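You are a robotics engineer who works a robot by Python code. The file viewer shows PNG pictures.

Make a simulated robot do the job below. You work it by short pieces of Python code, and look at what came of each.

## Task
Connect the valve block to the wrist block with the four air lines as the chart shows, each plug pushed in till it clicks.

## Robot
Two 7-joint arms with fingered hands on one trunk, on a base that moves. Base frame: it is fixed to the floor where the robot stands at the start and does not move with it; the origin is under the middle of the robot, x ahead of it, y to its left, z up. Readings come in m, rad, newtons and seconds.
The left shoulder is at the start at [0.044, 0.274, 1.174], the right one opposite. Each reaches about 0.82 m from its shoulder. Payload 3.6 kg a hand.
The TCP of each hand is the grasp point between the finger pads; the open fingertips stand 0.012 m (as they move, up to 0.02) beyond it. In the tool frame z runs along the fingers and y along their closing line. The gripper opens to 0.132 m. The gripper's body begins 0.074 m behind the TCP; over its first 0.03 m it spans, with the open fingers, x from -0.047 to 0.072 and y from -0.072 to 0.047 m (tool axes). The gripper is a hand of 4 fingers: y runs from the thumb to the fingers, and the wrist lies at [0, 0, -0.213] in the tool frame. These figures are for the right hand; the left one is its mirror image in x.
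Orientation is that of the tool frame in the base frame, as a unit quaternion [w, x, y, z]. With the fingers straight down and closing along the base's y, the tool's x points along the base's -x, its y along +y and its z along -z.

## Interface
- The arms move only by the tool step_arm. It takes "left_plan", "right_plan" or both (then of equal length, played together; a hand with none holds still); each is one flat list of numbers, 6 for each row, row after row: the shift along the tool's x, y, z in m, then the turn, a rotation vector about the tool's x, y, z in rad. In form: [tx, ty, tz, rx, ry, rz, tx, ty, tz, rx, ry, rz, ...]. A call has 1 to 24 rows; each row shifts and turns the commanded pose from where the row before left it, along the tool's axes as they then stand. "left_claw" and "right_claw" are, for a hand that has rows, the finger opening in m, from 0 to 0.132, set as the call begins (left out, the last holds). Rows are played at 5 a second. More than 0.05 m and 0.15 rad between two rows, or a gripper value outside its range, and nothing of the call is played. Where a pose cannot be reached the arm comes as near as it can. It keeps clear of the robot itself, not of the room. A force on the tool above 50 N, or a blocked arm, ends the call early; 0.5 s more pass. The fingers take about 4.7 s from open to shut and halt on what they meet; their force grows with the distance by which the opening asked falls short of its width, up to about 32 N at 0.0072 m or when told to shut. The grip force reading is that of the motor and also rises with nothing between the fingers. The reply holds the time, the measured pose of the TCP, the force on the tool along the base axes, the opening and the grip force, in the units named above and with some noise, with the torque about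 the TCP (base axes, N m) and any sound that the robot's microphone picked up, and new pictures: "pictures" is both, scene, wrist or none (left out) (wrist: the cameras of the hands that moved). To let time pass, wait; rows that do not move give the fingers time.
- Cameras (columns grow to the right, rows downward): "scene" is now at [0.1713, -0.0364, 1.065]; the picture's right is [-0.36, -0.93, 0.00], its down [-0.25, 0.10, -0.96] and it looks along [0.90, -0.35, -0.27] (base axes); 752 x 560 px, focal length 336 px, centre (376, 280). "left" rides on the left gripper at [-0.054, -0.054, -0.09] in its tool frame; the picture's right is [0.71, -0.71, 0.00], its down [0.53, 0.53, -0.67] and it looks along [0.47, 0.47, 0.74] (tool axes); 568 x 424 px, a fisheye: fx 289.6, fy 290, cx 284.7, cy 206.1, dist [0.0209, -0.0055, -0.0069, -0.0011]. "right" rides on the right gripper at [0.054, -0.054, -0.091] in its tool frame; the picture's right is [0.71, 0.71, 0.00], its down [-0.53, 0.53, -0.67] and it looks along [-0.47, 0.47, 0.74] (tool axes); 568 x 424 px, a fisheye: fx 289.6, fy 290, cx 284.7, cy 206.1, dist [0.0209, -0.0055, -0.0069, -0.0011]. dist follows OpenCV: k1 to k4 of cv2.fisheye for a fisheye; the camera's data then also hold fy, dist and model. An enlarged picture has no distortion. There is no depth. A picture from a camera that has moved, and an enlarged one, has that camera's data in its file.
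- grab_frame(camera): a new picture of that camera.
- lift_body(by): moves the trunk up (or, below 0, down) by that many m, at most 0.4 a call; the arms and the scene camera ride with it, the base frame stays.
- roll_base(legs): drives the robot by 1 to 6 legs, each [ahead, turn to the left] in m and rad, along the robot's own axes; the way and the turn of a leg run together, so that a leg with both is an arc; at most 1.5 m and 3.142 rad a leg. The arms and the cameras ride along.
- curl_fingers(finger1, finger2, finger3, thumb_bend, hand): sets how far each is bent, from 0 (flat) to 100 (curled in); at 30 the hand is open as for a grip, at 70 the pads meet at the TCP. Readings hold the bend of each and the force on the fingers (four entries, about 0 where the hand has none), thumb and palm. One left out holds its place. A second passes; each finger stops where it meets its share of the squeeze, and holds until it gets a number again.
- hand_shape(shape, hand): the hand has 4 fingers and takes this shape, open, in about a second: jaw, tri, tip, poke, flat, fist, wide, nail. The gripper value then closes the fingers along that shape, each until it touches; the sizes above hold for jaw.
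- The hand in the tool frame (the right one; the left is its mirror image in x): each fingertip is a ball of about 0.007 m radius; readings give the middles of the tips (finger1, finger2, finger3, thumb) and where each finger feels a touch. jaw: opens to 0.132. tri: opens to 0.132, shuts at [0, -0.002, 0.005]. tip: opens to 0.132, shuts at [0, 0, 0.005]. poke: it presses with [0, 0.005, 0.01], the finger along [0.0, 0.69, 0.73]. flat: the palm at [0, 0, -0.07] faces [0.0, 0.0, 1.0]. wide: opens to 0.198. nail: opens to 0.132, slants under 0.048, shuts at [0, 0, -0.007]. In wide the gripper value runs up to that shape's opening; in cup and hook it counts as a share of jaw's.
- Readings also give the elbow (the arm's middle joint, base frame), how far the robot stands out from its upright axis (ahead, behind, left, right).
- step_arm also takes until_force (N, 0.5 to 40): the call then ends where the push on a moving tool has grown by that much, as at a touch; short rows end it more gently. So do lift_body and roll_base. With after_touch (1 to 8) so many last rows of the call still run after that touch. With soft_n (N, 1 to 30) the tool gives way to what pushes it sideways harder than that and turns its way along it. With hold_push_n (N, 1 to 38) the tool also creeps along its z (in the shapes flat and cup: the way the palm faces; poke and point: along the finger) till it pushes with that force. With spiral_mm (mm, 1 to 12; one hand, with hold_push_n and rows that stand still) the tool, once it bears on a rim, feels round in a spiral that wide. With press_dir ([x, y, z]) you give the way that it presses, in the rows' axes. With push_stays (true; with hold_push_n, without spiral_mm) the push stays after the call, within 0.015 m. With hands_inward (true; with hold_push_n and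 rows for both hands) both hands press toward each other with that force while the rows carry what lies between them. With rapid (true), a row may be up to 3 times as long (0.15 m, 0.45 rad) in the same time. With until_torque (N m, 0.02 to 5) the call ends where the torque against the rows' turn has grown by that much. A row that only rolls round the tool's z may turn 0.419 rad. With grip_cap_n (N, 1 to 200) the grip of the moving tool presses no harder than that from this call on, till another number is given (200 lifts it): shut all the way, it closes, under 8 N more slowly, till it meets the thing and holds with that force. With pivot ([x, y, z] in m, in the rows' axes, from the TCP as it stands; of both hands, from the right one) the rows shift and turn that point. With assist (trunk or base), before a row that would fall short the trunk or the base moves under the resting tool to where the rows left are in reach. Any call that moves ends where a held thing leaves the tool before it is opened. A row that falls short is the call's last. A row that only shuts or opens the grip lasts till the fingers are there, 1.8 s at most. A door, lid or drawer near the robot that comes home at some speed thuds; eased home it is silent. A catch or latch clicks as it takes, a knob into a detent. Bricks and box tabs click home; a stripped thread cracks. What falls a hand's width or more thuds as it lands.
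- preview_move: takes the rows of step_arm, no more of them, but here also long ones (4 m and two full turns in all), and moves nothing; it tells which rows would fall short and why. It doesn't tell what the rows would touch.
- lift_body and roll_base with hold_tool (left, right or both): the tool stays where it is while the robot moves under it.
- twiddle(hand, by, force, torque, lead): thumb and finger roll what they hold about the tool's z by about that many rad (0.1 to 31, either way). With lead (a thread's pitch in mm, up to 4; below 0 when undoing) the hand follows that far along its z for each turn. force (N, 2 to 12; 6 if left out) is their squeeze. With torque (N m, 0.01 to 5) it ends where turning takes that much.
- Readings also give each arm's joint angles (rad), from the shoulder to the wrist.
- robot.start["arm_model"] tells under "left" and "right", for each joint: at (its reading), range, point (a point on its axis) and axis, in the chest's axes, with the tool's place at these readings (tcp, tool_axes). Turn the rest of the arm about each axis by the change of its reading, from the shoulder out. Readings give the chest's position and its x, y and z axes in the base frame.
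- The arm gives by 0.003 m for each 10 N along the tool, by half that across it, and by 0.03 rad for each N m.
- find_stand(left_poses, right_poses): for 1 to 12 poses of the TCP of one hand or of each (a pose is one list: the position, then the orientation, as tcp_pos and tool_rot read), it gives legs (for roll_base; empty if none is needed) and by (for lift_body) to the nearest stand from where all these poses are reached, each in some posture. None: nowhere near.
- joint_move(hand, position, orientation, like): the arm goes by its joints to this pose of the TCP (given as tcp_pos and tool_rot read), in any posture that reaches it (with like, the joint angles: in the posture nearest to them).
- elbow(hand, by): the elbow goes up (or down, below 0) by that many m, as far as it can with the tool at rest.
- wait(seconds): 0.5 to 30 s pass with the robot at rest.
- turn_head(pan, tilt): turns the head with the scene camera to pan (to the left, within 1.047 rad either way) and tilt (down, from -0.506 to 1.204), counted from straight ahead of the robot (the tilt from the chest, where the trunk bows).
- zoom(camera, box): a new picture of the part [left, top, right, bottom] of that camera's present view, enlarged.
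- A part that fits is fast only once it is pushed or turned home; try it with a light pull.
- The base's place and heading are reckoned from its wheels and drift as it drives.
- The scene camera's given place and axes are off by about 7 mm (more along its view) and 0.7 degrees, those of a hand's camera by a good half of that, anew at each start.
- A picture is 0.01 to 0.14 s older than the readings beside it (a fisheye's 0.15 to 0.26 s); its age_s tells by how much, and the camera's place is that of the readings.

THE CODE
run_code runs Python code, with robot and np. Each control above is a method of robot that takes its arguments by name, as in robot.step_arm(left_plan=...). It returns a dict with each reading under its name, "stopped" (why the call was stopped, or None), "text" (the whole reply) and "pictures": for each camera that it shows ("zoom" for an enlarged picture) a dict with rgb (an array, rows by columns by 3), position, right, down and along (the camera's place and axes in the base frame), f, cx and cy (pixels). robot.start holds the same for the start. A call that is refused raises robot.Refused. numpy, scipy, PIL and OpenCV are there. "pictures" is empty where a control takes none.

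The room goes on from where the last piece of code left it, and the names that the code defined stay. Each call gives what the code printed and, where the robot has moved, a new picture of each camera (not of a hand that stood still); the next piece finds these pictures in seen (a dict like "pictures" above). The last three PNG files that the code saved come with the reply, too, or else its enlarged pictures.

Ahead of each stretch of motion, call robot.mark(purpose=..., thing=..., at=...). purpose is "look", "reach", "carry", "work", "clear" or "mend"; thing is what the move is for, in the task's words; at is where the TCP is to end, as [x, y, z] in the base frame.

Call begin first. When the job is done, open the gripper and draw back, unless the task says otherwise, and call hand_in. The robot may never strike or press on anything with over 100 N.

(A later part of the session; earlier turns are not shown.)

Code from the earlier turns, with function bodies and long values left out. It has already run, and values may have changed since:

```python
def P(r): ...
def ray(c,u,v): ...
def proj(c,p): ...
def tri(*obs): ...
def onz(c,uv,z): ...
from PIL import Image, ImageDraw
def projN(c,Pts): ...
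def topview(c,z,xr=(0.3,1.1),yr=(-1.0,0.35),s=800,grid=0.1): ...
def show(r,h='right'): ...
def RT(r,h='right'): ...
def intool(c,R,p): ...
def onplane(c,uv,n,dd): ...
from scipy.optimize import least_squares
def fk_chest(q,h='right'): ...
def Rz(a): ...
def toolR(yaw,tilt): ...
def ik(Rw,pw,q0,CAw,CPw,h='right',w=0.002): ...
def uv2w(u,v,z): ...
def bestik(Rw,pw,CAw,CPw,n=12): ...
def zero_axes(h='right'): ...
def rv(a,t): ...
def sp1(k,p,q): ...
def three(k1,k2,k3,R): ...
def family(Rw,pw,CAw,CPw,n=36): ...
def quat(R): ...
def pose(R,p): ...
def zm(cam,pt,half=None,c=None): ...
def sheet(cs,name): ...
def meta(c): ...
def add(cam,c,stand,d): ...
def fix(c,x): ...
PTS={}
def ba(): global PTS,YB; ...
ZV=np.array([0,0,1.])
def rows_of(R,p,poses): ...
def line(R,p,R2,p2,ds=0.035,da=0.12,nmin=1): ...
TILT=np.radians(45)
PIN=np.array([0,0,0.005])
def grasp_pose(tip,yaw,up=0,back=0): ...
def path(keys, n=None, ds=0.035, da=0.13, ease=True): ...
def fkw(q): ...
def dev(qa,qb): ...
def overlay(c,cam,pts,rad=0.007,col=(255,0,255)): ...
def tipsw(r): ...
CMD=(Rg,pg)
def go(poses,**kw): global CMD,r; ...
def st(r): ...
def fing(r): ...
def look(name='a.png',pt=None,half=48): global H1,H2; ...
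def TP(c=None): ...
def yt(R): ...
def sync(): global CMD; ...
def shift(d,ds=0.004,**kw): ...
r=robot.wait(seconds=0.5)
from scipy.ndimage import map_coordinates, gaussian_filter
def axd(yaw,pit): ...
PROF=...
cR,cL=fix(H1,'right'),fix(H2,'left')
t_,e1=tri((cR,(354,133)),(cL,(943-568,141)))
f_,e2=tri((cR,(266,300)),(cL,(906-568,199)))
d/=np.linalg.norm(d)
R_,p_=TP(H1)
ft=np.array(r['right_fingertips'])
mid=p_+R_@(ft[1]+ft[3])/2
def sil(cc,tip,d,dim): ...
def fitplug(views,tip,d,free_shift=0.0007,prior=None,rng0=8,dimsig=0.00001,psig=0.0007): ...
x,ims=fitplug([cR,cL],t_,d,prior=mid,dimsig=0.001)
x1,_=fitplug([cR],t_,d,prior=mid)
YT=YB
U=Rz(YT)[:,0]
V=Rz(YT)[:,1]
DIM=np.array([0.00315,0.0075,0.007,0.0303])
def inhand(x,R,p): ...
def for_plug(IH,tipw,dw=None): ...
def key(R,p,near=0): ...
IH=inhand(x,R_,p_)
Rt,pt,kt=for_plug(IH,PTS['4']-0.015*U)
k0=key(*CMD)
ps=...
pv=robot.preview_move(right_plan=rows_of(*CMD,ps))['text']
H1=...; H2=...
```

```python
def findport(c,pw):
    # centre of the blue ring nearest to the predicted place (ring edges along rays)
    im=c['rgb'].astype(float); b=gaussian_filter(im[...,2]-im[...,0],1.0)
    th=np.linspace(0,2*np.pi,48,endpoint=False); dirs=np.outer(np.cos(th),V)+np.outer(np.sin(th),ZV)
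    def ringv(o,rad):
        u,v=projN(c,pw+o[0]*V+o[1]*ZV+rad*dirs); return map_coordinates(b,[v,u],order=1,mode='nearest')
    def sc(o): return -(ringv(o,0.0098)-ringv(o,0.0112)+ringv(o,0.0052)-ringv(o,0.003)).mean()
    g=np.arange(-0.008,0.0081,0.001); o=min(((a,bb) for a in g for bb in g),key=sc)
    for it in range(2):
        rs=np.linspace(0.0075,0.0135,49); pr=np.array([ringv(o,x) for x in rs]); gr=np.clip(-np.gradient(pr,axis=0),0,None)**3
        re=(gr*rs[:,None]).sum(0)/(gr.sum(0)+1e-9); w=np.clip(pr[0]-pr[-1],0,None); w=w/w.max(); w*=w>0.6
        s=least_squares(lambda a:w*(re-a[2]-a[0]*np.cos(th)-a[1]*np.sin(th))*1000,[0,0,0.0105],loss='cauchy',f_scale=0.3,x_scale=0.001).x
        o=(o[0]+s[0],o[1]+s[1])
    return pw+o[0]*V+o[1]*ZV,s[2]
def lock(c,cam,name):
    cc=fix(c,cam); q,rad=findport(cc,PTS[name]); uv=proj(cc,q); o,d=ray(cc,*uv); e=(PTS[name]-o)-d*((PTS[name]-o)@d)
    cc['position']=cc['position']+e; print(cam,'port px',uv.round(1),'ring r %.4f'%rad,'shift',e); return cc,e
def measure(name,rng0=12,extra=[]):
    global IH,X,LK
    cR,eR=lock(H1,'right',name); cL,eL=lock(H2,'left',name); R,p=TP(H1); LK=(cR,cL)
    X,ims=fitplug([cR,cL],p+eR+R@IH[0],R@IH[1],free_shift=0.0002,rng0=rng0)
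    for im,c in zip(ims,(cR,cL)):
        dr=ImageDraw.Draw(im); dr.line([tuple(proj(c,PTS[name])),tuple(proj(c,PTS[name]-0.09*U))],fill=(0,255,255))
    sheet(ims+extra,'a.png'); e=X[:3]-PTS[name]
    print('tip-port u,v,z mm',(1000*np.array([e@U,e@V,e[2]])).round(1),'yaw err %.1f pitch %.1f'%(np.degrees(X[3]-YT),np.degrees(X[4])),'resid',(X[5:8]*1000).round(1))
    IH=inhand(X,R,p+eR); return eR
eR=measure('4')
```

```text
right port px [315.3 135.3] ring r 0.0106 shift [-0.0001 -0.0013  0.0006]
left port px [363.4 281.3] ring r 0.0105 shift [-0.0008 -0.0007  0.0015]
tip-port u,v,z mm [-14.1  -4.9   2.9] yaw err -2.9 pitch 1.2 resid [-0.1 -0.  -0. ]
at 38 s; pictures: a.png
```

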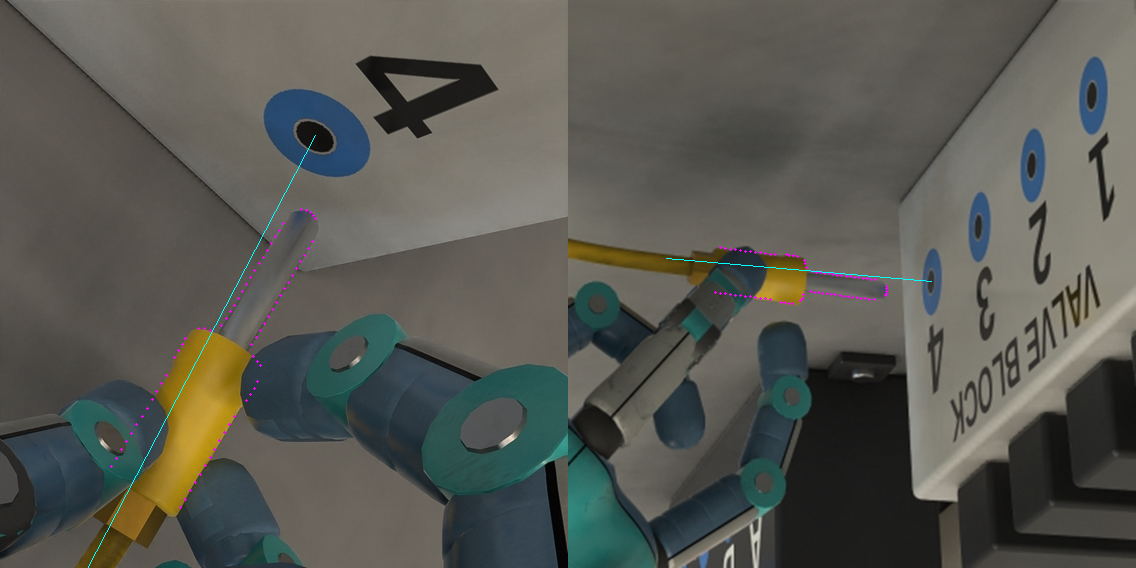

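```python
def shots(name,back=0.03):
    global H1,H2
    H1=P(robot.zoom(camera='right',box=[230,35,420,225])); H2=zm('left',PTS[name]-back*U,30 if name in '1234' else 24)
def align(name,gap):
    sync(); Rt,pt,kt=for_plug(IH,PTS[name]-gap*U-eR)
    go(line(*CMD,Rt,pt,ds=0.005,da=0.03)); st(r)
robot.mark(purpose='carry',thing='yellow air line plug to valve port 4',at=for_plug(IH,PTS['4']-0.003*U-eR)[1].tolist())
r=robot.curl_fingers(hand='right',finger1=62.5)
align('4',0.003); fing(r); shots('4'); eR=measure('4')
```

```text
["right joints allow a turn about the tool's z of: [3.665, -3.665]"]
t 39.8 pinch [ 0.837  -0.2496  0.9247] yaw -11.3 tilt 39.8 F [-0.6, 0.2, 0.0]  ff [0.0, 6.5, 0.0, 0.0, 7.3, 0.0] w 0.0079 q [1.154, 0.768, -1.401, 1.445, -2.494, 1.04, -0.133] None
bend [62.0, 65.0, 100.0, 69.0] ff [0.0, 6.5, 0.0, 0.0, 7.3, 0.0] tips [[0.02, -0.0008, 0.0048], [0.0, 0.01, 0.0088], [0.0166, 0.0011, -0.0379], [-0.0001, -0.0116, 0.0067]] touch [None, [-0.0012, 0.0065, 0.0098], None, [-0.0013, -0.0074, 0.0079]]
right port px [311.1 201.4] ring r 0.0106 shift [-0.0003 -0.0026  0.0013]
left port px [347.2 281.5] ring r 0.0106 shift [-0.0006 -0.0006  0.0014]
tip-port u,v,z mm [-2.2 -1.2  0.7] yaw err -0.7 pitch 0.8 resid [ 0.2 -0.   0.1]
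at 40 s; pictures: scene, right, a.png
```

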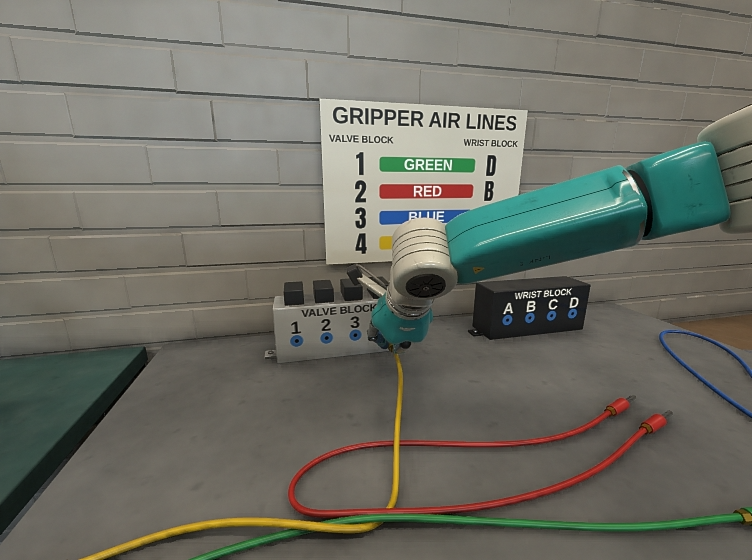

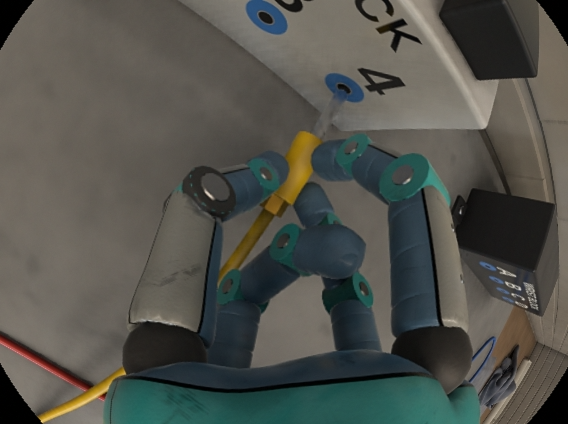

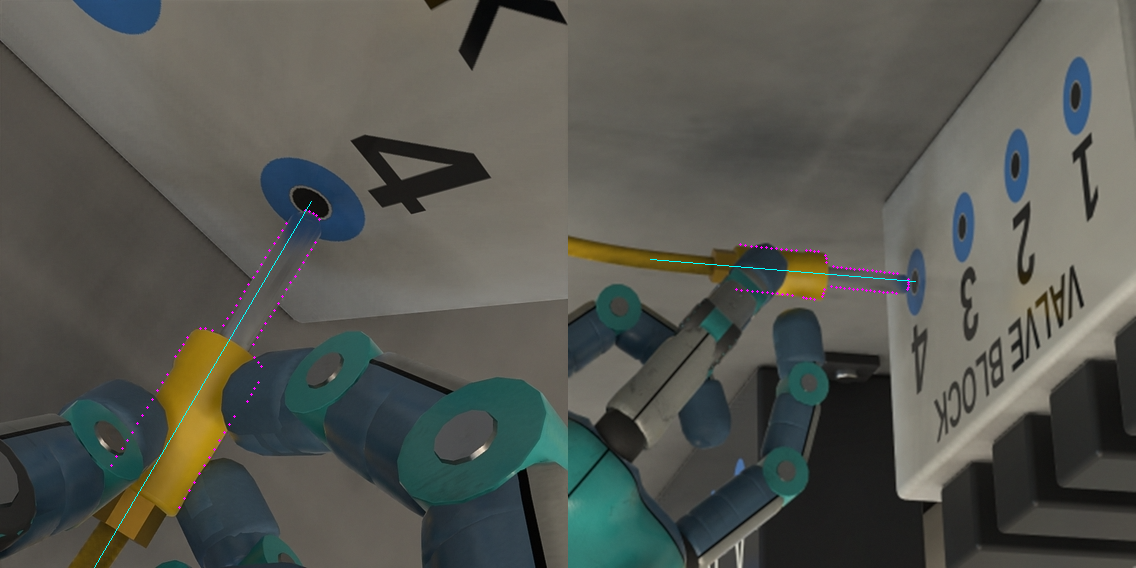

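```python
def push_in(name,depth,F):
    sync(); e=X[:3]-PTS[name]; R1_,p1_,_=for_plug(IH,PTS[name]+(e@U)*U-eR)
    global P0in; P0in=p1_-(e@U)*U
    ps=[(R1_,p1_),(R1_,p1_+0.0005*U)]+line(R1_,p1_+0.0005*U,R1_,P0in+depth*U,ds=0.002)
    go(ps,until_force=F); st(r); fing(r); print('depth',(RT(r)[1]-P0in)@U)
robot.mark(purpose='work',thing='yellow air line plug into valve port 4',at=for_plug(IH,PTS['4']+0.030*U-eR)[1].tolist())
push_in('4',0.030,6); shots('4',0.02); sheet([H1,H2],'a.png')
```

```text
["right joints allow a turn about the tool's z of: [3.665, -3.491]", "stopped in row 13 (right hand): the force on the tool changed by as much as was asked; the commanded pose now lies on the row's line, as far along as the tool got"]
t 43.3 pinch [ 0.8508 -0.2514  0.9253] yaw -10.8 tilt 39.2 F [-2.0, -0.2, -0.2]  ff [0.0, 7.0, 0.1, 0.1, 7.1, 0.0] w 0.0074 q [1.169, 0.737, -1.4, 1.354, -2.447, 1.004, -0.201] stopped in row 13 (right hand): the force on the tool changed by as much as was asked; the commanded pose now lies on the row's line, as far along as the tool got
bend [62.0, 66.0, 100.0, 69.0] ff [0.0, 7.0, 0.1, 0.1, 7.1, 0.0] tips [[0.02, -0.0008, 0.0048], [0.0, 0.01, 0.0088], [0.0166, 0.0011, -0.0379], [0.0, -0.0113, 0.0073]] touch [None, [-0.0015, 0.0048, 0.01], None, [-0.001, -0.0074, 0.0092]]
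depth 0.01045160351661631
at 43 s; pictures: scene, right, a.png
```

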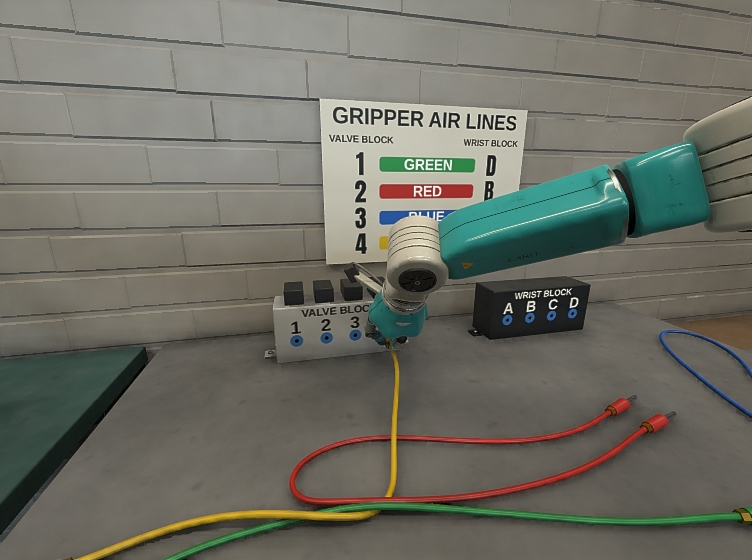

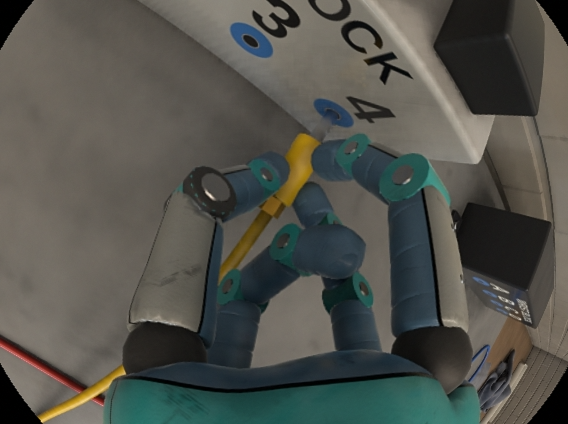

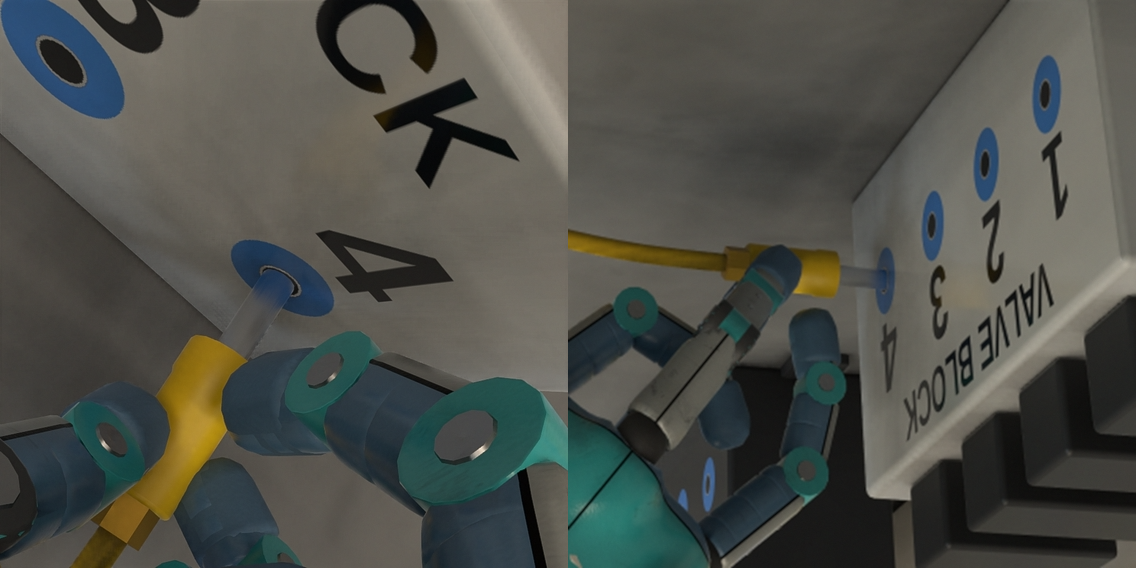

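```python
sync(); R_,p_=CMD
go(line(R_,p_,R_,p_+0.008*U,ds=0.001),until_force=14); st(r); fing(r); print('depth',(RT(r)[1]-P0in)@U)
shots('4',0.02); sheet([H1,H2],'a.png')
```

```text
["right joints allow a turn about the tool's z of: [3.665, -3.491]"]
t 45.4 pinch [ 0.86   -0.2524  0.9281] yaw -10.8 tilt 39.4 F [-3.4, 1.0, 5.8]  ff [0.0, 5.8, 0.2, 0.0, 5.9, 0.0] w 0.0064 q [1.176, 0.728, -1.396, 1.319, -2.431, 0.99, -0.225] None
bend [62.0, 69.0, 100.0, 70.0] ff [0.0, 5.8, 0.2, 0.0, 5.9, 0.0] tips [[0.02, -0.0008, 0.0048], [-0.0002, 0.005, 0.0063], [0.0166, 0.0011, -0.0379], [-0.0003, -0.0085, 0.0051]] touch [None, [-0.002, 0.0035, 0.0095], None, [-0.0022, -0.0071, 0.0109]]
depth 0.01970150512286183
at 45 s; pictures: scene, right, a.png
```

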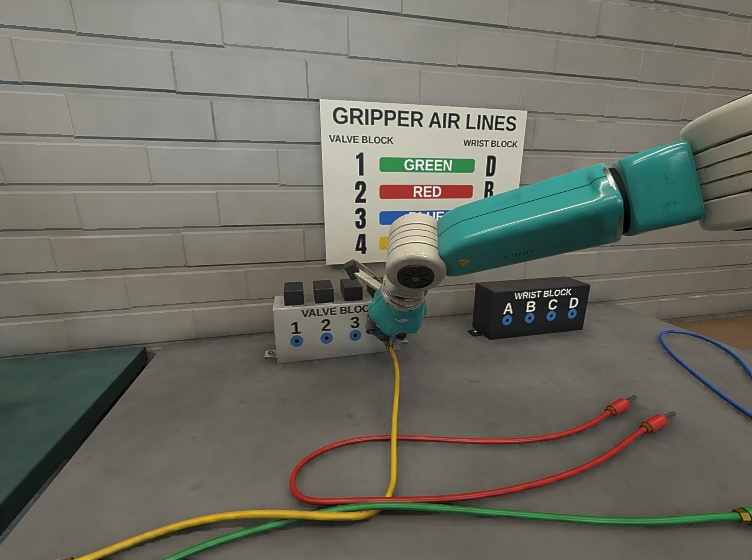

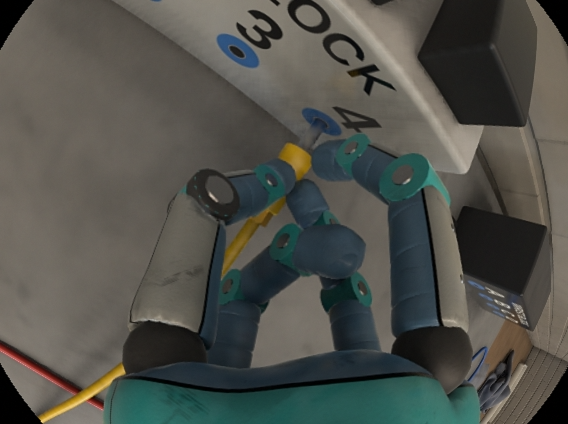

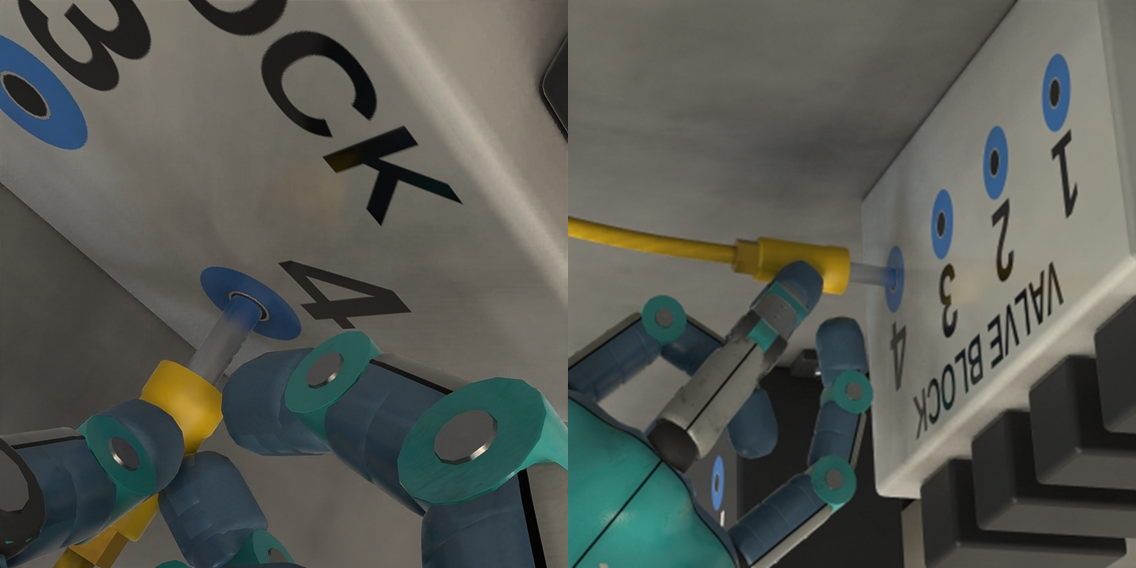

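```python
sync(); R_,p_=CMD
Rp=toolR(YT,np.radians(40)); pp=PTS['4']-eR-0.064*U-0.002*ZV-Rp@PIN
robot.mark(purpose='mend',thing='yellow air line plug in valve port 4',at=pp.tolist())
r=robot.curl_fingers(hand='right',finger2=64,thumb_bend=64); fing(r)
go(line(R_,p_,Rp,pp,ds=0.007)); st(r); fing(r)
def shots2(name):
    global H1,H2
    H1=P(robot.zoom(camera='right',box=[210,55,400,245])); H2=zm('left',PTS[name]-0.035*U,30 if name in '1234' else 24)
def state(name,depth=0.012,rng0=12):
    # pose of a plug that sits in its port, and the pinch against it
    global X,eR
    shots2(name); cR,eR=lock(H1,'right',name); cL,eL=lock(H2,'left',name); R,p=TP(H1)
    X,ims=fitplug([cR,cL],PTS[name]+depth*U,axd(YT,0.03),free_shift=0.0002,rng0=rng0,prior=PTS[name],psig=0.0002)
    d=axd(X[3],X[4]); ft=np.array(r['right_fingertips']); m=p+eR+R@(ft[1]+ft[3])/2; e=X[:3]-PTS[name]; o=m-X[:3]; s=-o@d; o=o+s*d
    print('depth %.1f mm yaw %.1f pitch %.1f; pinch %.1f mm behind tip, off v %.1f z %.1f'%(1000*e@U,np.degrees(X[3]-YT),np.degrees(X[4]),s*1000,1000*o@V,1000*o[2]))
    sheet(ims,'a.png'); return s,o
state('4')
```

```text
bend [62.0, 64.0, 100.0, 64.0] ff [0.1, 0.0, 0.0, 0.0, 0.1, 0.0] tips [[0.02, -0.0008, 0.0048], [0.0, 0.016, 0.0064], [0.0166, 0.0011, -0.0379], [-0.0006, -0.0166, 0.0053]] touch None
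["right joints allow a turn about the tool's z of: [3.665, -3.665]"]
t 48.0 pinch [ 0.8323 -0.2469  0.917 ] yaw -7.7 tilt 40.2 F [0.4, -0.3, 4.1]  ff [3.6, 0.0, 0.0, 0.1, 0.0, 0.0] w 0.011 q [1.131, 0.78, -1.407, 1.459, -2.515, 0.99, -0.166] None
bend [62.0, 64.0, 100.0, 64.0] ff [3.6, 0.0, 0.0, 0.1, 0.0, 0.0] tips [[0.02, -0.0008, 0.0048], [0.0, 0.016, 0.0064], [0.0166, 0.0011, -0.0379], [0.0005, -0.0163, 0.0056]] touch [[0.0188, 0.0004, 0.0117], None, None, None]
right port px [451.4 123.2] ring r 0.0107 shift [ 0.0005 -0.0008  0.0009]
left port px [363.8 289.4] ring r 0.0105 shift [-0.0016 -0.0004  0.0002]
depth 12.5 mm yaw -0.5 pitch 3.5; pinch 72.5 mm behind tip, off v -0.3 z 0.6
at 48 s; pictures: scene, right, a.png
```

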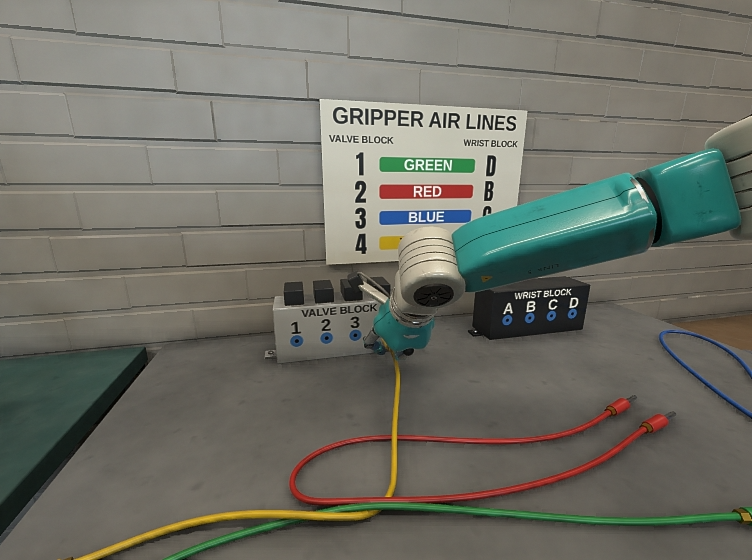

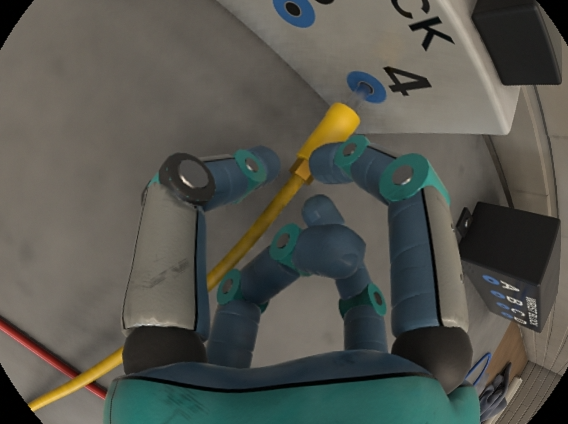

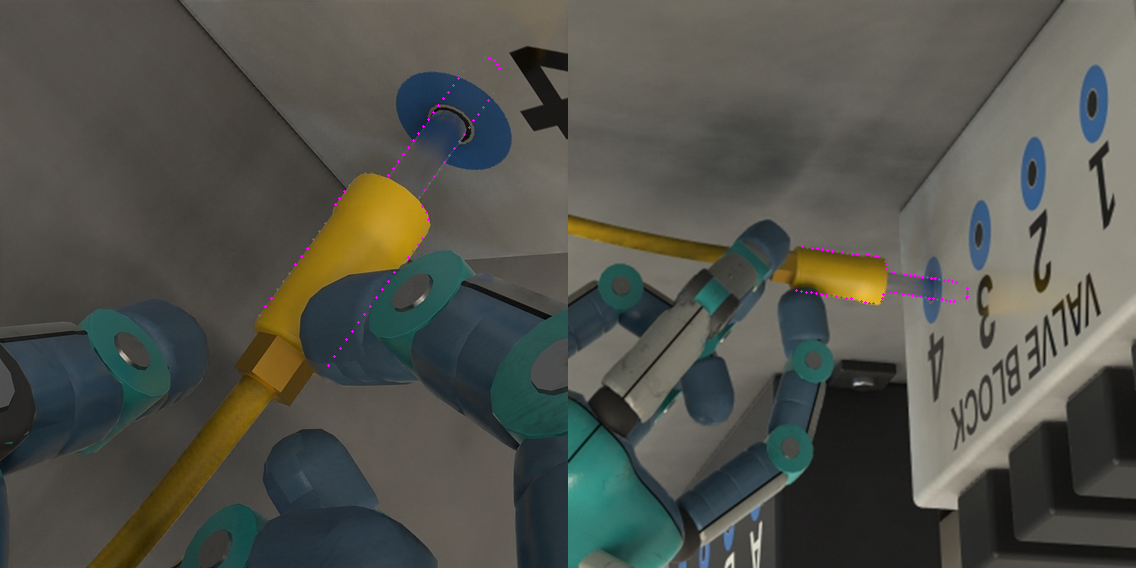

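```python
robot.mark(purpose='work',thing='yellow air line plug into valve port 4',at=(CMD[1]+0.016*U).tolist())
r=robot.curl_fingers(hand='right',finger1=59,finger2=70,thumb_bend=70); st(r); fing(r)
R_,p_=CMD
go([(R_,p_+0.001*ZV)]+line(R_,p_+0.001*ZV,R_,p_+0.001*ZV+0.014*U,ds=0.001),until_force=12); st(r); fing(r)
state('4',0.014)
```

```text
t 49.3 pinch [ 0.8331 -0.2471  0.9164] yaw -7.8 tilt 39.7 F [-0.3, 0.7, 1.3] [-0.9, 0.56, 2.28] ff [0.0, 0.0, 0.0, 0.0, 0.0, 0.0] w 0.0127 q [1.131, 0.778, -1.407, 1.457, -2.51, 0.99, -0.168] None
bend [58.0, 68.0, 100.0, 70.0] ff [0.0, 0.0, 0.0, 0.0, 0.0, 0.0] tips [[0.0264, -0.0006, 0.005], [-0.0005, 0.0093, 0.0057], [0.0166, 0.0011, -0.0379], [-0.0003, -0.0078, 0.0054]] touch None
["right joints allow a turn about the tool's z of: [3.665, -3.665]", "stopped in row 13 (right hand): the force on the tool changed by as much as was asked; the commanded pose now lies on the row's line, as far along as the tool got"]
t 52.4 pinch [ 0.8342 -0.2469  0.9155] yaw -7.8 tilt 39.5 F [-3.2, 1.1, 1.6]  ff [1.1, 0.3, 0.0, 0.0, 0.0, 0.0] w 0.011 q [1.133, 0.771, -1.407, 1.44, -2.498, 0.984, -0.182] stopped in row 13 (right hand): the force on the tool changed by as much as was asked; the commanded pose now lies on the row's line, as far along as the tool got
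bend [59.0, 69.0, 100.0, 70.0] ff [1.1, 0.3, 0.0, 0.0, 0.0, 0.0] tips [[0.0247, 0.0003, 0.0046], [0.0002, 0.0084, 0.0061], [0.0166, 0.0011, -0.0379], [-0.0003, -0.0078, 0.0054]] touch [[0.0243, 0.0008, 0.0127], [0.0057, 0.0063, 0.0092], None, None]
right port px [459.3 128.1] ring r 0.0104 shift [-0.0006 -0.0006 -0.    ]
left port px [364.2 280.3] ring r 0.0106 shift [-0.0009 -0.0007  0.0016]
depth 12.7 mm yaw -1.4 pitch 2.6; pinch 71.3 mm behind tip, off v -1.6 z -3.0
at 52 s; pictures: scene, right, a.png
```

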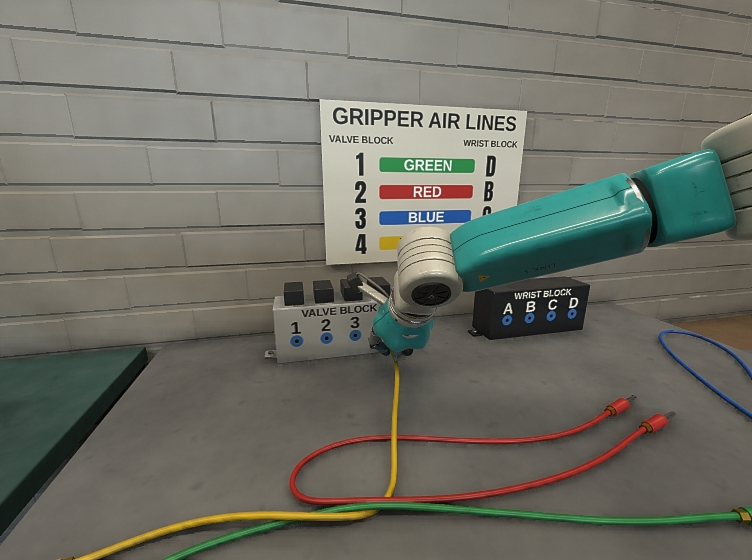

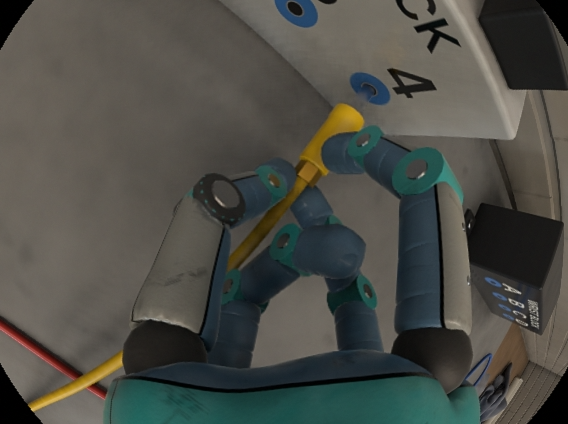

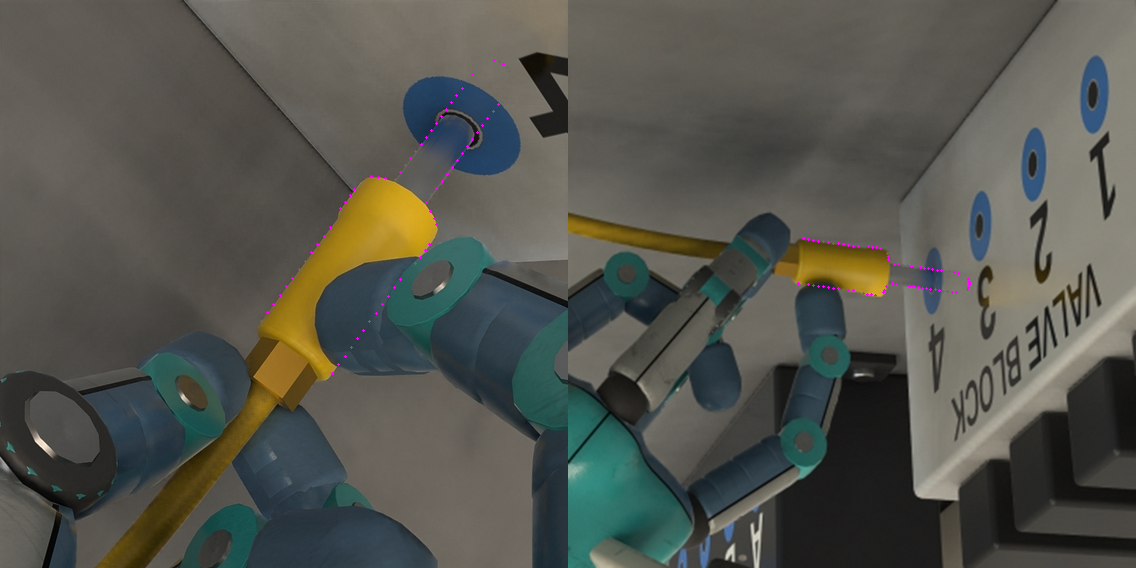

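```python
sync(); R_,p_=CMD; p1_=p_+0.002*ZV+0.001*V
go([(R_,p1_)]+line(R_,p1_,R_,p1_+0.022*U,ds=0.0012),until_force=24); st(r); fing(r); print([k for k in r.keys() if not k.startswith(('left','right'))])
state('4',0.016,rng0=20)
```

```text
["right joints allow a turn about the tool's z of: [3.84, -3.491]"]
t 56.9 pinch [ 0.8559 -0.2462  0.9176] yaw -7.6 tilt 39.6 F [-6.2, 4.5, -2.1]  ff [5.6, 6.2, 0.0, 0.0, 12.4, 0.0] w 0.012 q [1.154, 0.731, -1.401, 1.332, -2.452, 0.939, -0.248] None
bend [58.0, 64.0, 100.0, 71.0] ff [5.6, 6.2, 0.0, 0.0, 12.4, 0.0] tips [[0.0274, -0.0002, 0.0062], [0.0, 0.0148, 0.0078], [0.0166, 0.0011, -0.0379], [0.0, -0.005, 0.005]] touch [[0.0259, 0.0037, 0.0126], [0.0024, 0.0114, 0.0061], None, [0.0015, -0.0016, 0.0038]]
['stopped', 'text', 'time_s', 'trunk travel left (down, up)', 'robot x, y, heading', 'stands out', 'chest position', 'chest axes', 'head pan, tilt', 'pictures']
right port px [394.9 240.2] ring r 0.0104 shift [-0.0006 -0.0016  0.0008]
left port px [365.2 279.8] ring r 0.0106 shift [-0.0014 -0.0009  0.0018]
depth 18.0 mm yaw 0.3 pitch -1.6; pinch 55.8 mm behind tip, off v -0.9 z -4.6
at 57 s; pictures: scene, right, a.png
```

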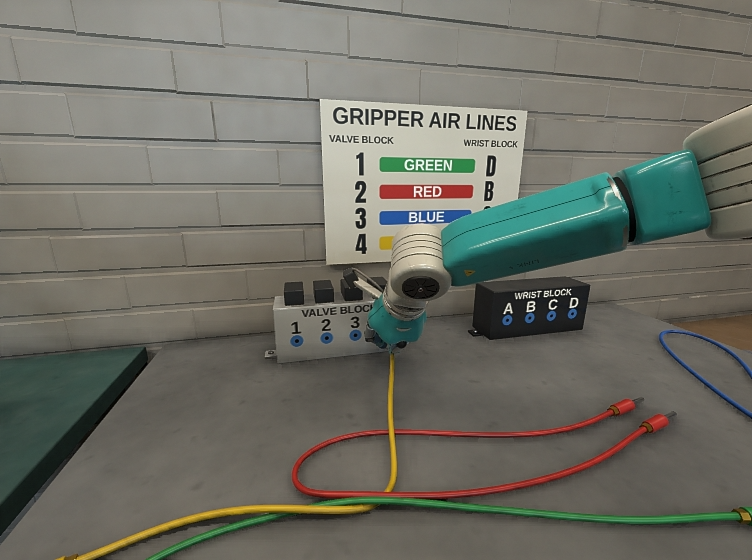

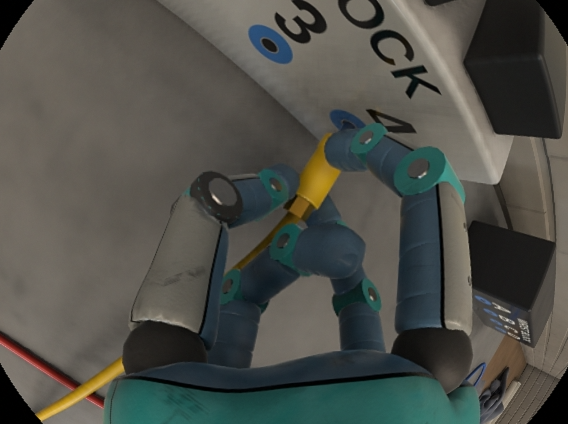

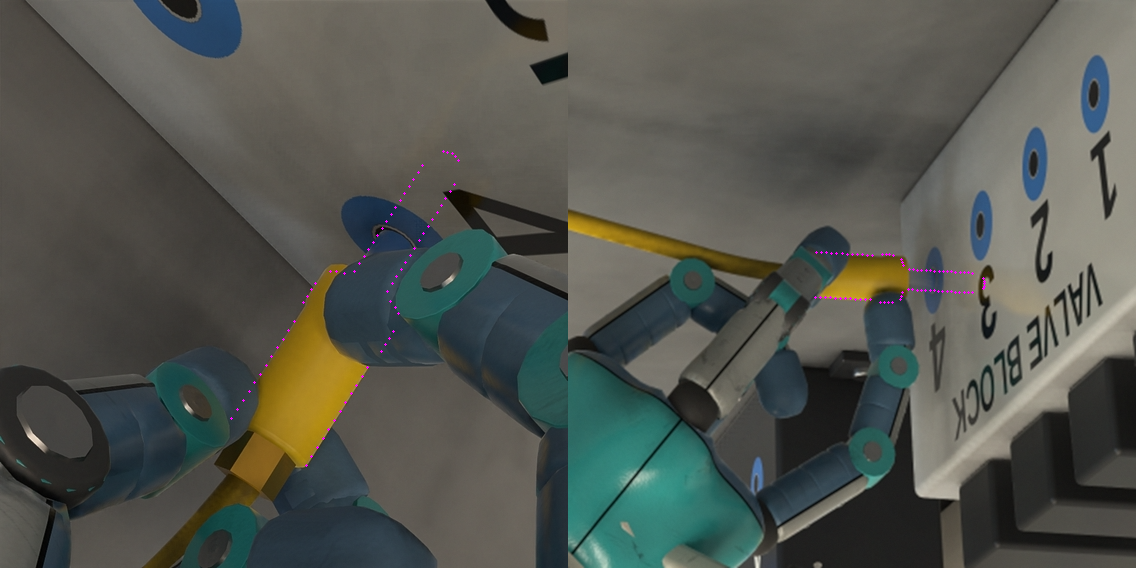

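```python
print(r['text'])
cL,_=lock(H2,'left','4')
for d_ in (0.008,0.009,0.010,0.011,0.012): print(d_,proj(cL,PTS['4']-d_*U+0.0075*V))
```

```text
time_s: 56.9
left_tcp_pos: [0.7708, 0.3399, 1.0912]
left_tool_rot: [0.081, 0.936, -0.34, 0.036]
left_force: [0.0, -0.3, 0.7]
left_ft_torque: [-0.02, -0.02, 0.02]
left_width: 0.1317
left_grasp_force: 0.0
left_shape: jaw
left_bend: [30.0, 30.0, 30.0, 30.0]
left_finger forces: [0.1, 0.0, 0.1, 0.0, 0.0, 0.1]
left_fingertips: [[-0.0724, -0.0002, 0.0046], [0.0002, 0.0729, 0.0057], [0.0729, -0.0004, 0.0054], [0.0003, -0.0732, 0.0053]]
left_joint angles: [1.562, 1.063, -1.553, 1.182, -1.148, 1.374, 1.253]
left_elbow: [0.4934, 0.4643, 1.3303]
right_tcp_pos: [0.8527, -0.2458, 0.9215]
right_tool_rot: [0.021, 0.939, -0.063, 0.338]
right_force: [-6.2, 4.5, -2.1]
right_ft_torque: [-0.03, -0.07, 0.01]
right_width: 0.012
right_grasp_force: 12.4
right_shape: fingers
right_bend: [58.0, 64.0, 100.0, 71.0]
right_finger forces: [5.6, 6.2, 0.0, 0.0, 12.4, 0.0]
right_fingertips: [[0.0274, -0.0002, 0.0062], [0.0, 0.0148, 0.0078], [0.0166, 0.0011, -0.0379], [0.0, -0.005, 0.005]]
right_touch: [[0.0259, 0.0037, 0.0126], [0.0024, 0.0114, 0.0061], -, [0.0015, -0.0016, 0.0038]]
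right_joint angles: [1.154, 0.731, -1.401, 1.332, -2.452, 0.939, -0.248]
right_elbow: [0.5178, -0.4116, 1.1833]
right joints allow a turn about the tool's z of: [3.84, -3.491]
trunk travel left (down, up): [-0.532, 0.144]
robot x, y, heading: [0.2083, 0.0016, 0.0]
stands out: [0.684, 0.252, 0.535, 0.484]
chest position: [0.207, -0.0004, 1.2548]
chest axes: [[1.0, 0.0002, -0.0062], [-0.0002, 1.0, -0.0004], [0.0062, 0.0004, 1.0]]
head pan, tilt: [-0.368, 0.274]
left port px [365.2 279.8] ring r 0.0106 shift [-0.0014 -0.0009  0.0018]
0.008 [348.6549 270.3031]
0.009 [345.7516 270.0601]
0.01 [342.8467 269.817 ]
0.011 [339.9403 269.5738]
0.012 [337.0324 269.3304]
at 57 s; pictures: none, as the robot has not moved
```

```python
sync(); R_,p_=CMD
Rp=toolR(YT,np.radians(43)); pp=PTS['4']-eR-(0.073-0.0193)*U-0.0005*ZV-Rp@PIN
robot.mark(purpose='mend',thing='yellow air line plug in valve port 4',at=pp.tolist())
r=robot.curl_fingers(hand='right',finger1=58,finger2=63.5,thumb_bend=63.5); fing(r)
go(line(R_,p_,Rp,pp,ds=0.006)); st(r); fing(r)
r=robot.curl_fingers(hand='right',finger2=76,thumb_bend=76); st(r); fing(r)
r=robot.wait(seconds=0.8); st(r); fing(r)
state('4',0.019)
```

```text
bend [57.0, 62.0, 100.0, 63.0] ff [0.1, 0.0, 0.1, 0.0, 0.1, 0.0] tips [[0.0281, -0.0001, 0.0055], [0.0, 0.018, 0.0062], [0.0166, 0.0011, -0.0379], [0.0, -0.0194, 0.0052]] touch None
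["right joints allow a turn about the tool's z of: [3.665, -3.84]"]
t 58.8 pinch [ 0.8432 -0.2512  0.9208] yaw -8.0 tilt 43.2 F [-0.9, -0.1, 0.2]  ff [0.0, 0.1, 0.0, 0.0, 0.0, 0.0] w 0.0185 q [1.121, 0.773, -1.401, 1.445, -2.59, 0.983, -0.134] None
bend [57.0, 62.0, 100.0, 63.0] ff [0.0, 0.1, 0.0, 0.0, 0.0, 0.0] tips [[0.0281, -0.0001, 0.0055], [0.0, 0.018, 0.0062], [0.0166, 0.0011, -0.0379], [0.0005, -0.0178, 0.0052]] touch None
t 59.8 pinch [ 0.8426 -0.2469  0.9221] yaw -7.5 tilt 43.3 F [-1.2, 5.3, -0.2] [-0.31, 2.35, 0.13] ff [0.0, 0.8, 0.1, 0.0, 2.2, 0.0] w 0.0132 q [1.122, 0.77, -1.401, 1.447, -2.588, 0.981, -0.134] None
bend [57.0, 66.0, 100.0, 70.0] ff [0.0, 0.8, 0.1, 0.0, 2.2, 0.0] tips [[0.0281, -0.0001, 0.0055], [0.0003, 0.0125, 0.0042], [0.0166, 0.0011, -0.0379], [-0.0006, -0.0028, 0.0052]] touch [None, [0.003, 0.0091, 0.0076], None, [0.0026, -0.0019, 0.008]]
t 60.6 pinch [ 0.8426 -0.2469  0.9221] yaw -7.5 tilt 43.3 F [-1.0, 5.1, 1.5] [-1.06, 4.22, 0.19] ff [0.0, 0.9, 0.0, 0.1, 2.2, 0.0] w 0.0132 q [1.122, 0.77, -1.401, 1.447, -2.588, 0.981, -0.134] None
bend [57.0, 66.0, 100.0, 70.0] ff [0.0, 0.9, 0.0, 0.1, 2.2, 0.0] tips [[0.0281, -0.0001, 0.0055], [0.0003, 0.0125, 0.0042], [0.0166, 0.0011, -0.0379], [-0.0004, -0.0037, 0.0052]] touch [None, [0.003, 0.0093, 0.0074], None, [0.0035, -0.0027, 0.0081]]
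right port px [460.6  67.2] ring r 0.0111 shift [-0.0149 -0.006  -0.0094]
left port px [355.4 289. ] ring r 0.0107 shift [0.0011 0.0001 0.0004]
depth 18.6 mm yaw -2.4 pitch -1.4; pinch 83.7 mm behind tip, off v -12.6 z -10.7
at 61 s; pictures: scene, right, a.png
```

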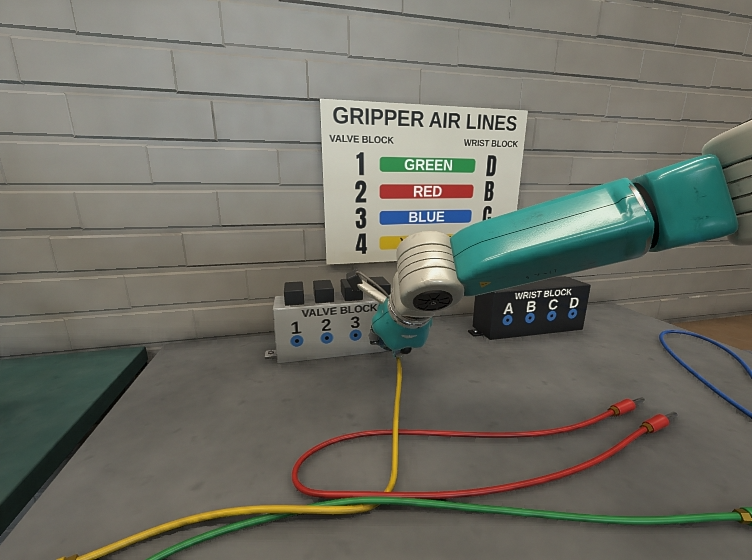

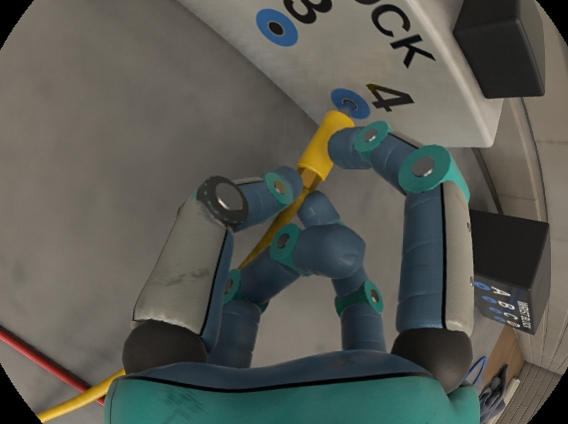

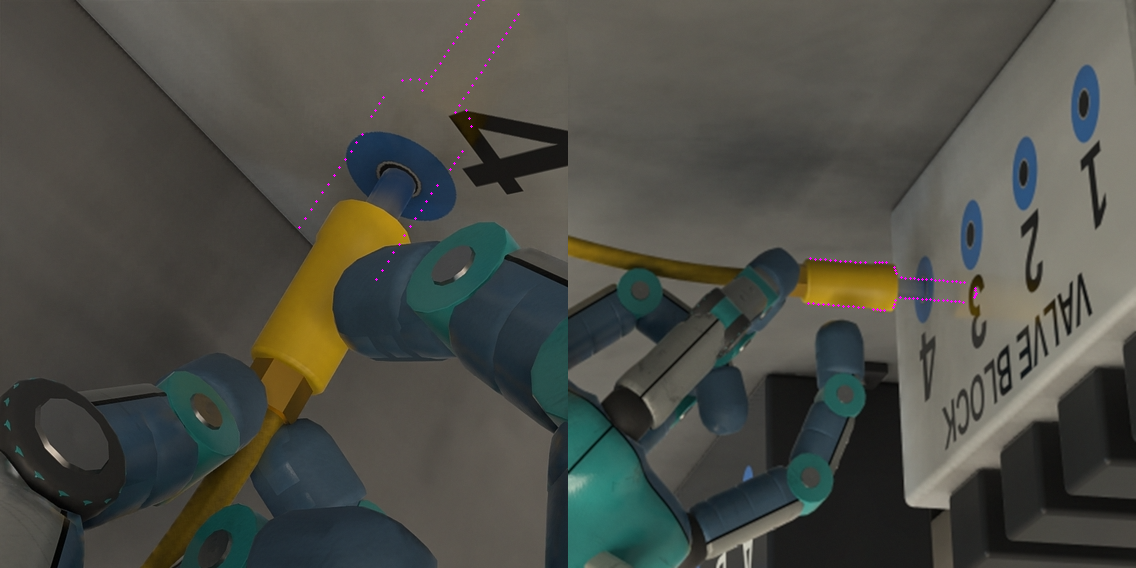

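```python
def findport(c,pw):
    im=c['rgb'].astype(float); b=gaussian_filter(np.clip(im[...,2]-im[...,0],0,None)*(im[...,2]>1.3*im[...,1]),1.0); b2=gaussian_filter(im[...,2]-im[...,0],1.0)
    th=np.linspace(0,2*np.pi,48,endpoint=False); dirs=np.outer(np.cos(th),V)+np.outer(np.sin(th),ZV)
    def ringv(o,rad,b=b):
        u,v=projN(c,pw+o[0]*V+o[1]*ZV+rad*dirs); return map_coordinates(b,[v,u],order=1,mode='nearest')
    def sc(o): return -(ringv(o,0.0098)-ringv(o,0.0112)+ringv(o,0.008)).mean()
    g=np.arange(-0.007,0.0071,0.0007); o=min(((a,bb) for a in g for bb in g),key=sc)
    for it in range(2):
        rs=np.linspace(0.0085,0.0127,43); pr=np.array([ringv(o,x,b2) for x in rs]); gr=np.clip(-np.gradient(pr,axis=0),0,None)**3
        re=(gr*rs[:,None]).sum(0)/(gr.sum(0)+1e-9); w=np.clip(pr[0]-pr[-1],0,None)*(pr[-1]>-25)*(pr[0]>10); w=np.clip(w/np.percentile(w,85),0,1); w*=w>0.6
        s=least_squares(lambda a:np.r_[w*(re-a[2]-a[0]*np.cos(th)-a[1]*np.sin(th))*1000,np.ones(10)*(a[2]-0.01055)*1000,a[:2]*100],[0,0,0.01055],loss='cauchy',f_scale=0.3,x_scale=0.001).x
        o=(o[0]+s[0],o[1]+s[1])
    return pw+o[0]*V+o[1]*ZV,s[2]
r=robot.curl_fingers(hand='right',finger2=76,thumb_bend=72.5); st(r); fing(r)
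state('4',0.019)
```

```text
t 61.5 pinch [ 0.843  -0.2505  0.921 ] yaw -8.0 tilt 43.2 F [-0.1, 0.1, -0.4] [-0.45, 1.85, 0.09] ff [0.1, 1.4, 0.0, 0.1, 1.5, 0.0] w 0.0146 q [1.121, 0.773, -1.401, 1.443, -2.59, 0.983, -0.134] None
bend [57.0, 70.0, 100.0, 67.0] ff [0.1, 1.4, 0.0, 0.1, 1.5, 0.0] tips [[0.0281, -0.0001, 0.0055], [-0.0002, 0.0077, 0.0044], [0.0166, 0.0011, -0.0379], [0.0003, -0.0092, 0.0032]] touch [None, [0.0024, 0.0052, 0.0068], None, [0.003, -0.0056, 0.0072]]
right port px [383.9 165.8] ring r 0.0107 shift [ 0.0007 -0.0013  0.0013]
left port px [355.1 289.6] ring r 0.0106 shift [0.0013 0.0002 0.0001]
depth 19.4 mm yaw -0.0 pitch -0.7; pinch 70.2 mm behind tip, off v -1.7 z 0.7
at 62 s; pictures: scene, right, a.png
```

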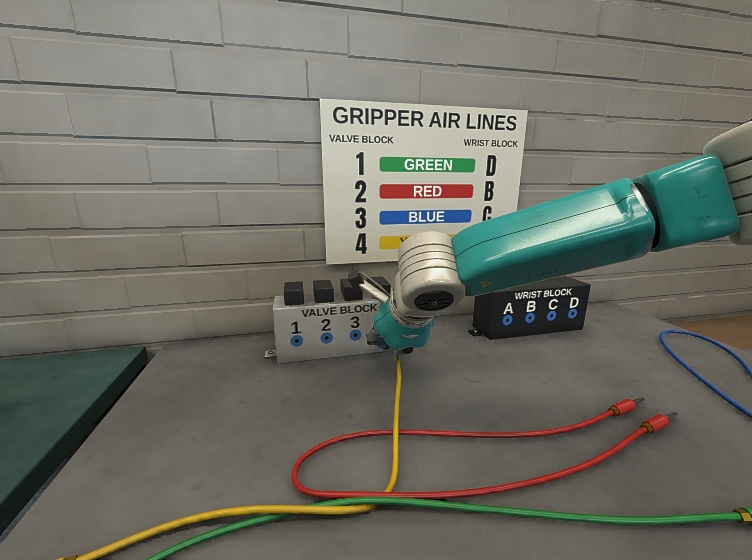

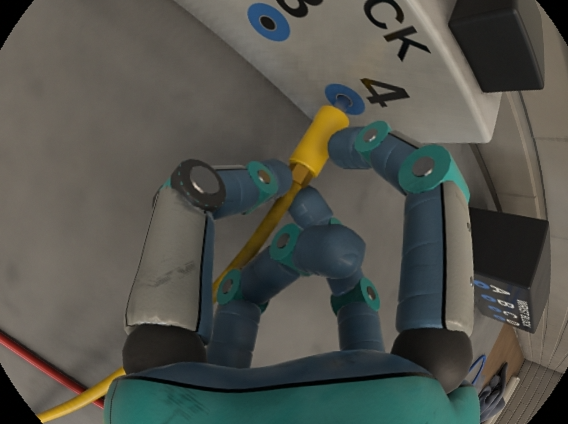

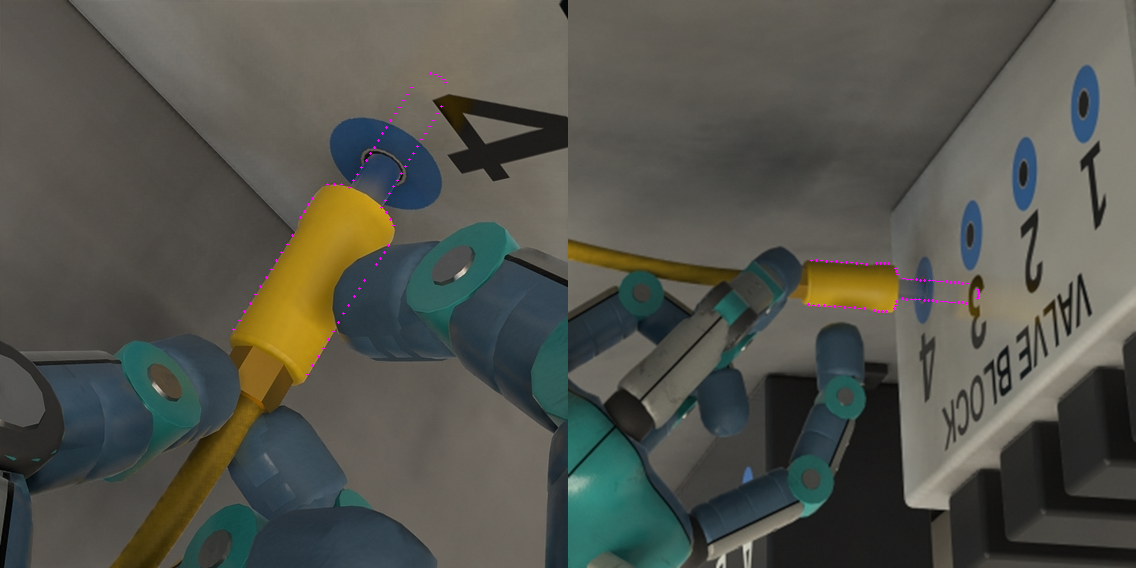

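```python
R_,p_=CMD
robot.mark(purpose='work',thing='yellow air line plug into valve port 4',at=(p_+0.011*U).tolist())
go(line(R_,p_,R_,p_+0.013*U-0.001*ZV,ds=0.0013),until_force=26); st(r); fing(r)
state('4',0.021,rng0=20)
```

```text
["right joints allow a turn about the tool's z of: [3.665, -3.665]"]
t 64.2 pinch [ 0.8508 -0.2507  0.9187] yaw -8.0 tilt 42.8 F [-13.5, 2.5, 0.4]  ff [0.0, 6.5, 0.0, 0.0, 6.6, 0.0] w 0.0145 q [1.127, 0.75, -1.403, 1.388, -2.564, 0.955, -0.166] None
bend [57.0, 70.0, 100.0, 67.0] ff [0.0, 6.5, 0.0, 0.0, 6.6, 0.0] tips [[0.0281, -0.0001, 0.0055], [0.0001, 0.0082, 0.0027], [0.0166, 0.0011, -0.0379], [0.0009, -0.0084, 0.0033]] touch [None, [0.0023, 0.0057, 0.0063], None, [0.0019, -0.0053, 0.0059]]
right port px [378.2 201.4] ring r 0.0105 shift [-0.0009 -0.0015  0.0005]
left port px [367.8 285.9] ring r 0.0105 shift [-0.0017 -0.0006  0.0008]
depth 20.0 mm yaw -0.2 pitch 0.6; pinch 64.4 mm behind tip, off v -1.0 z 1.3
at 64 s; pictures: scene, right, a.png
```

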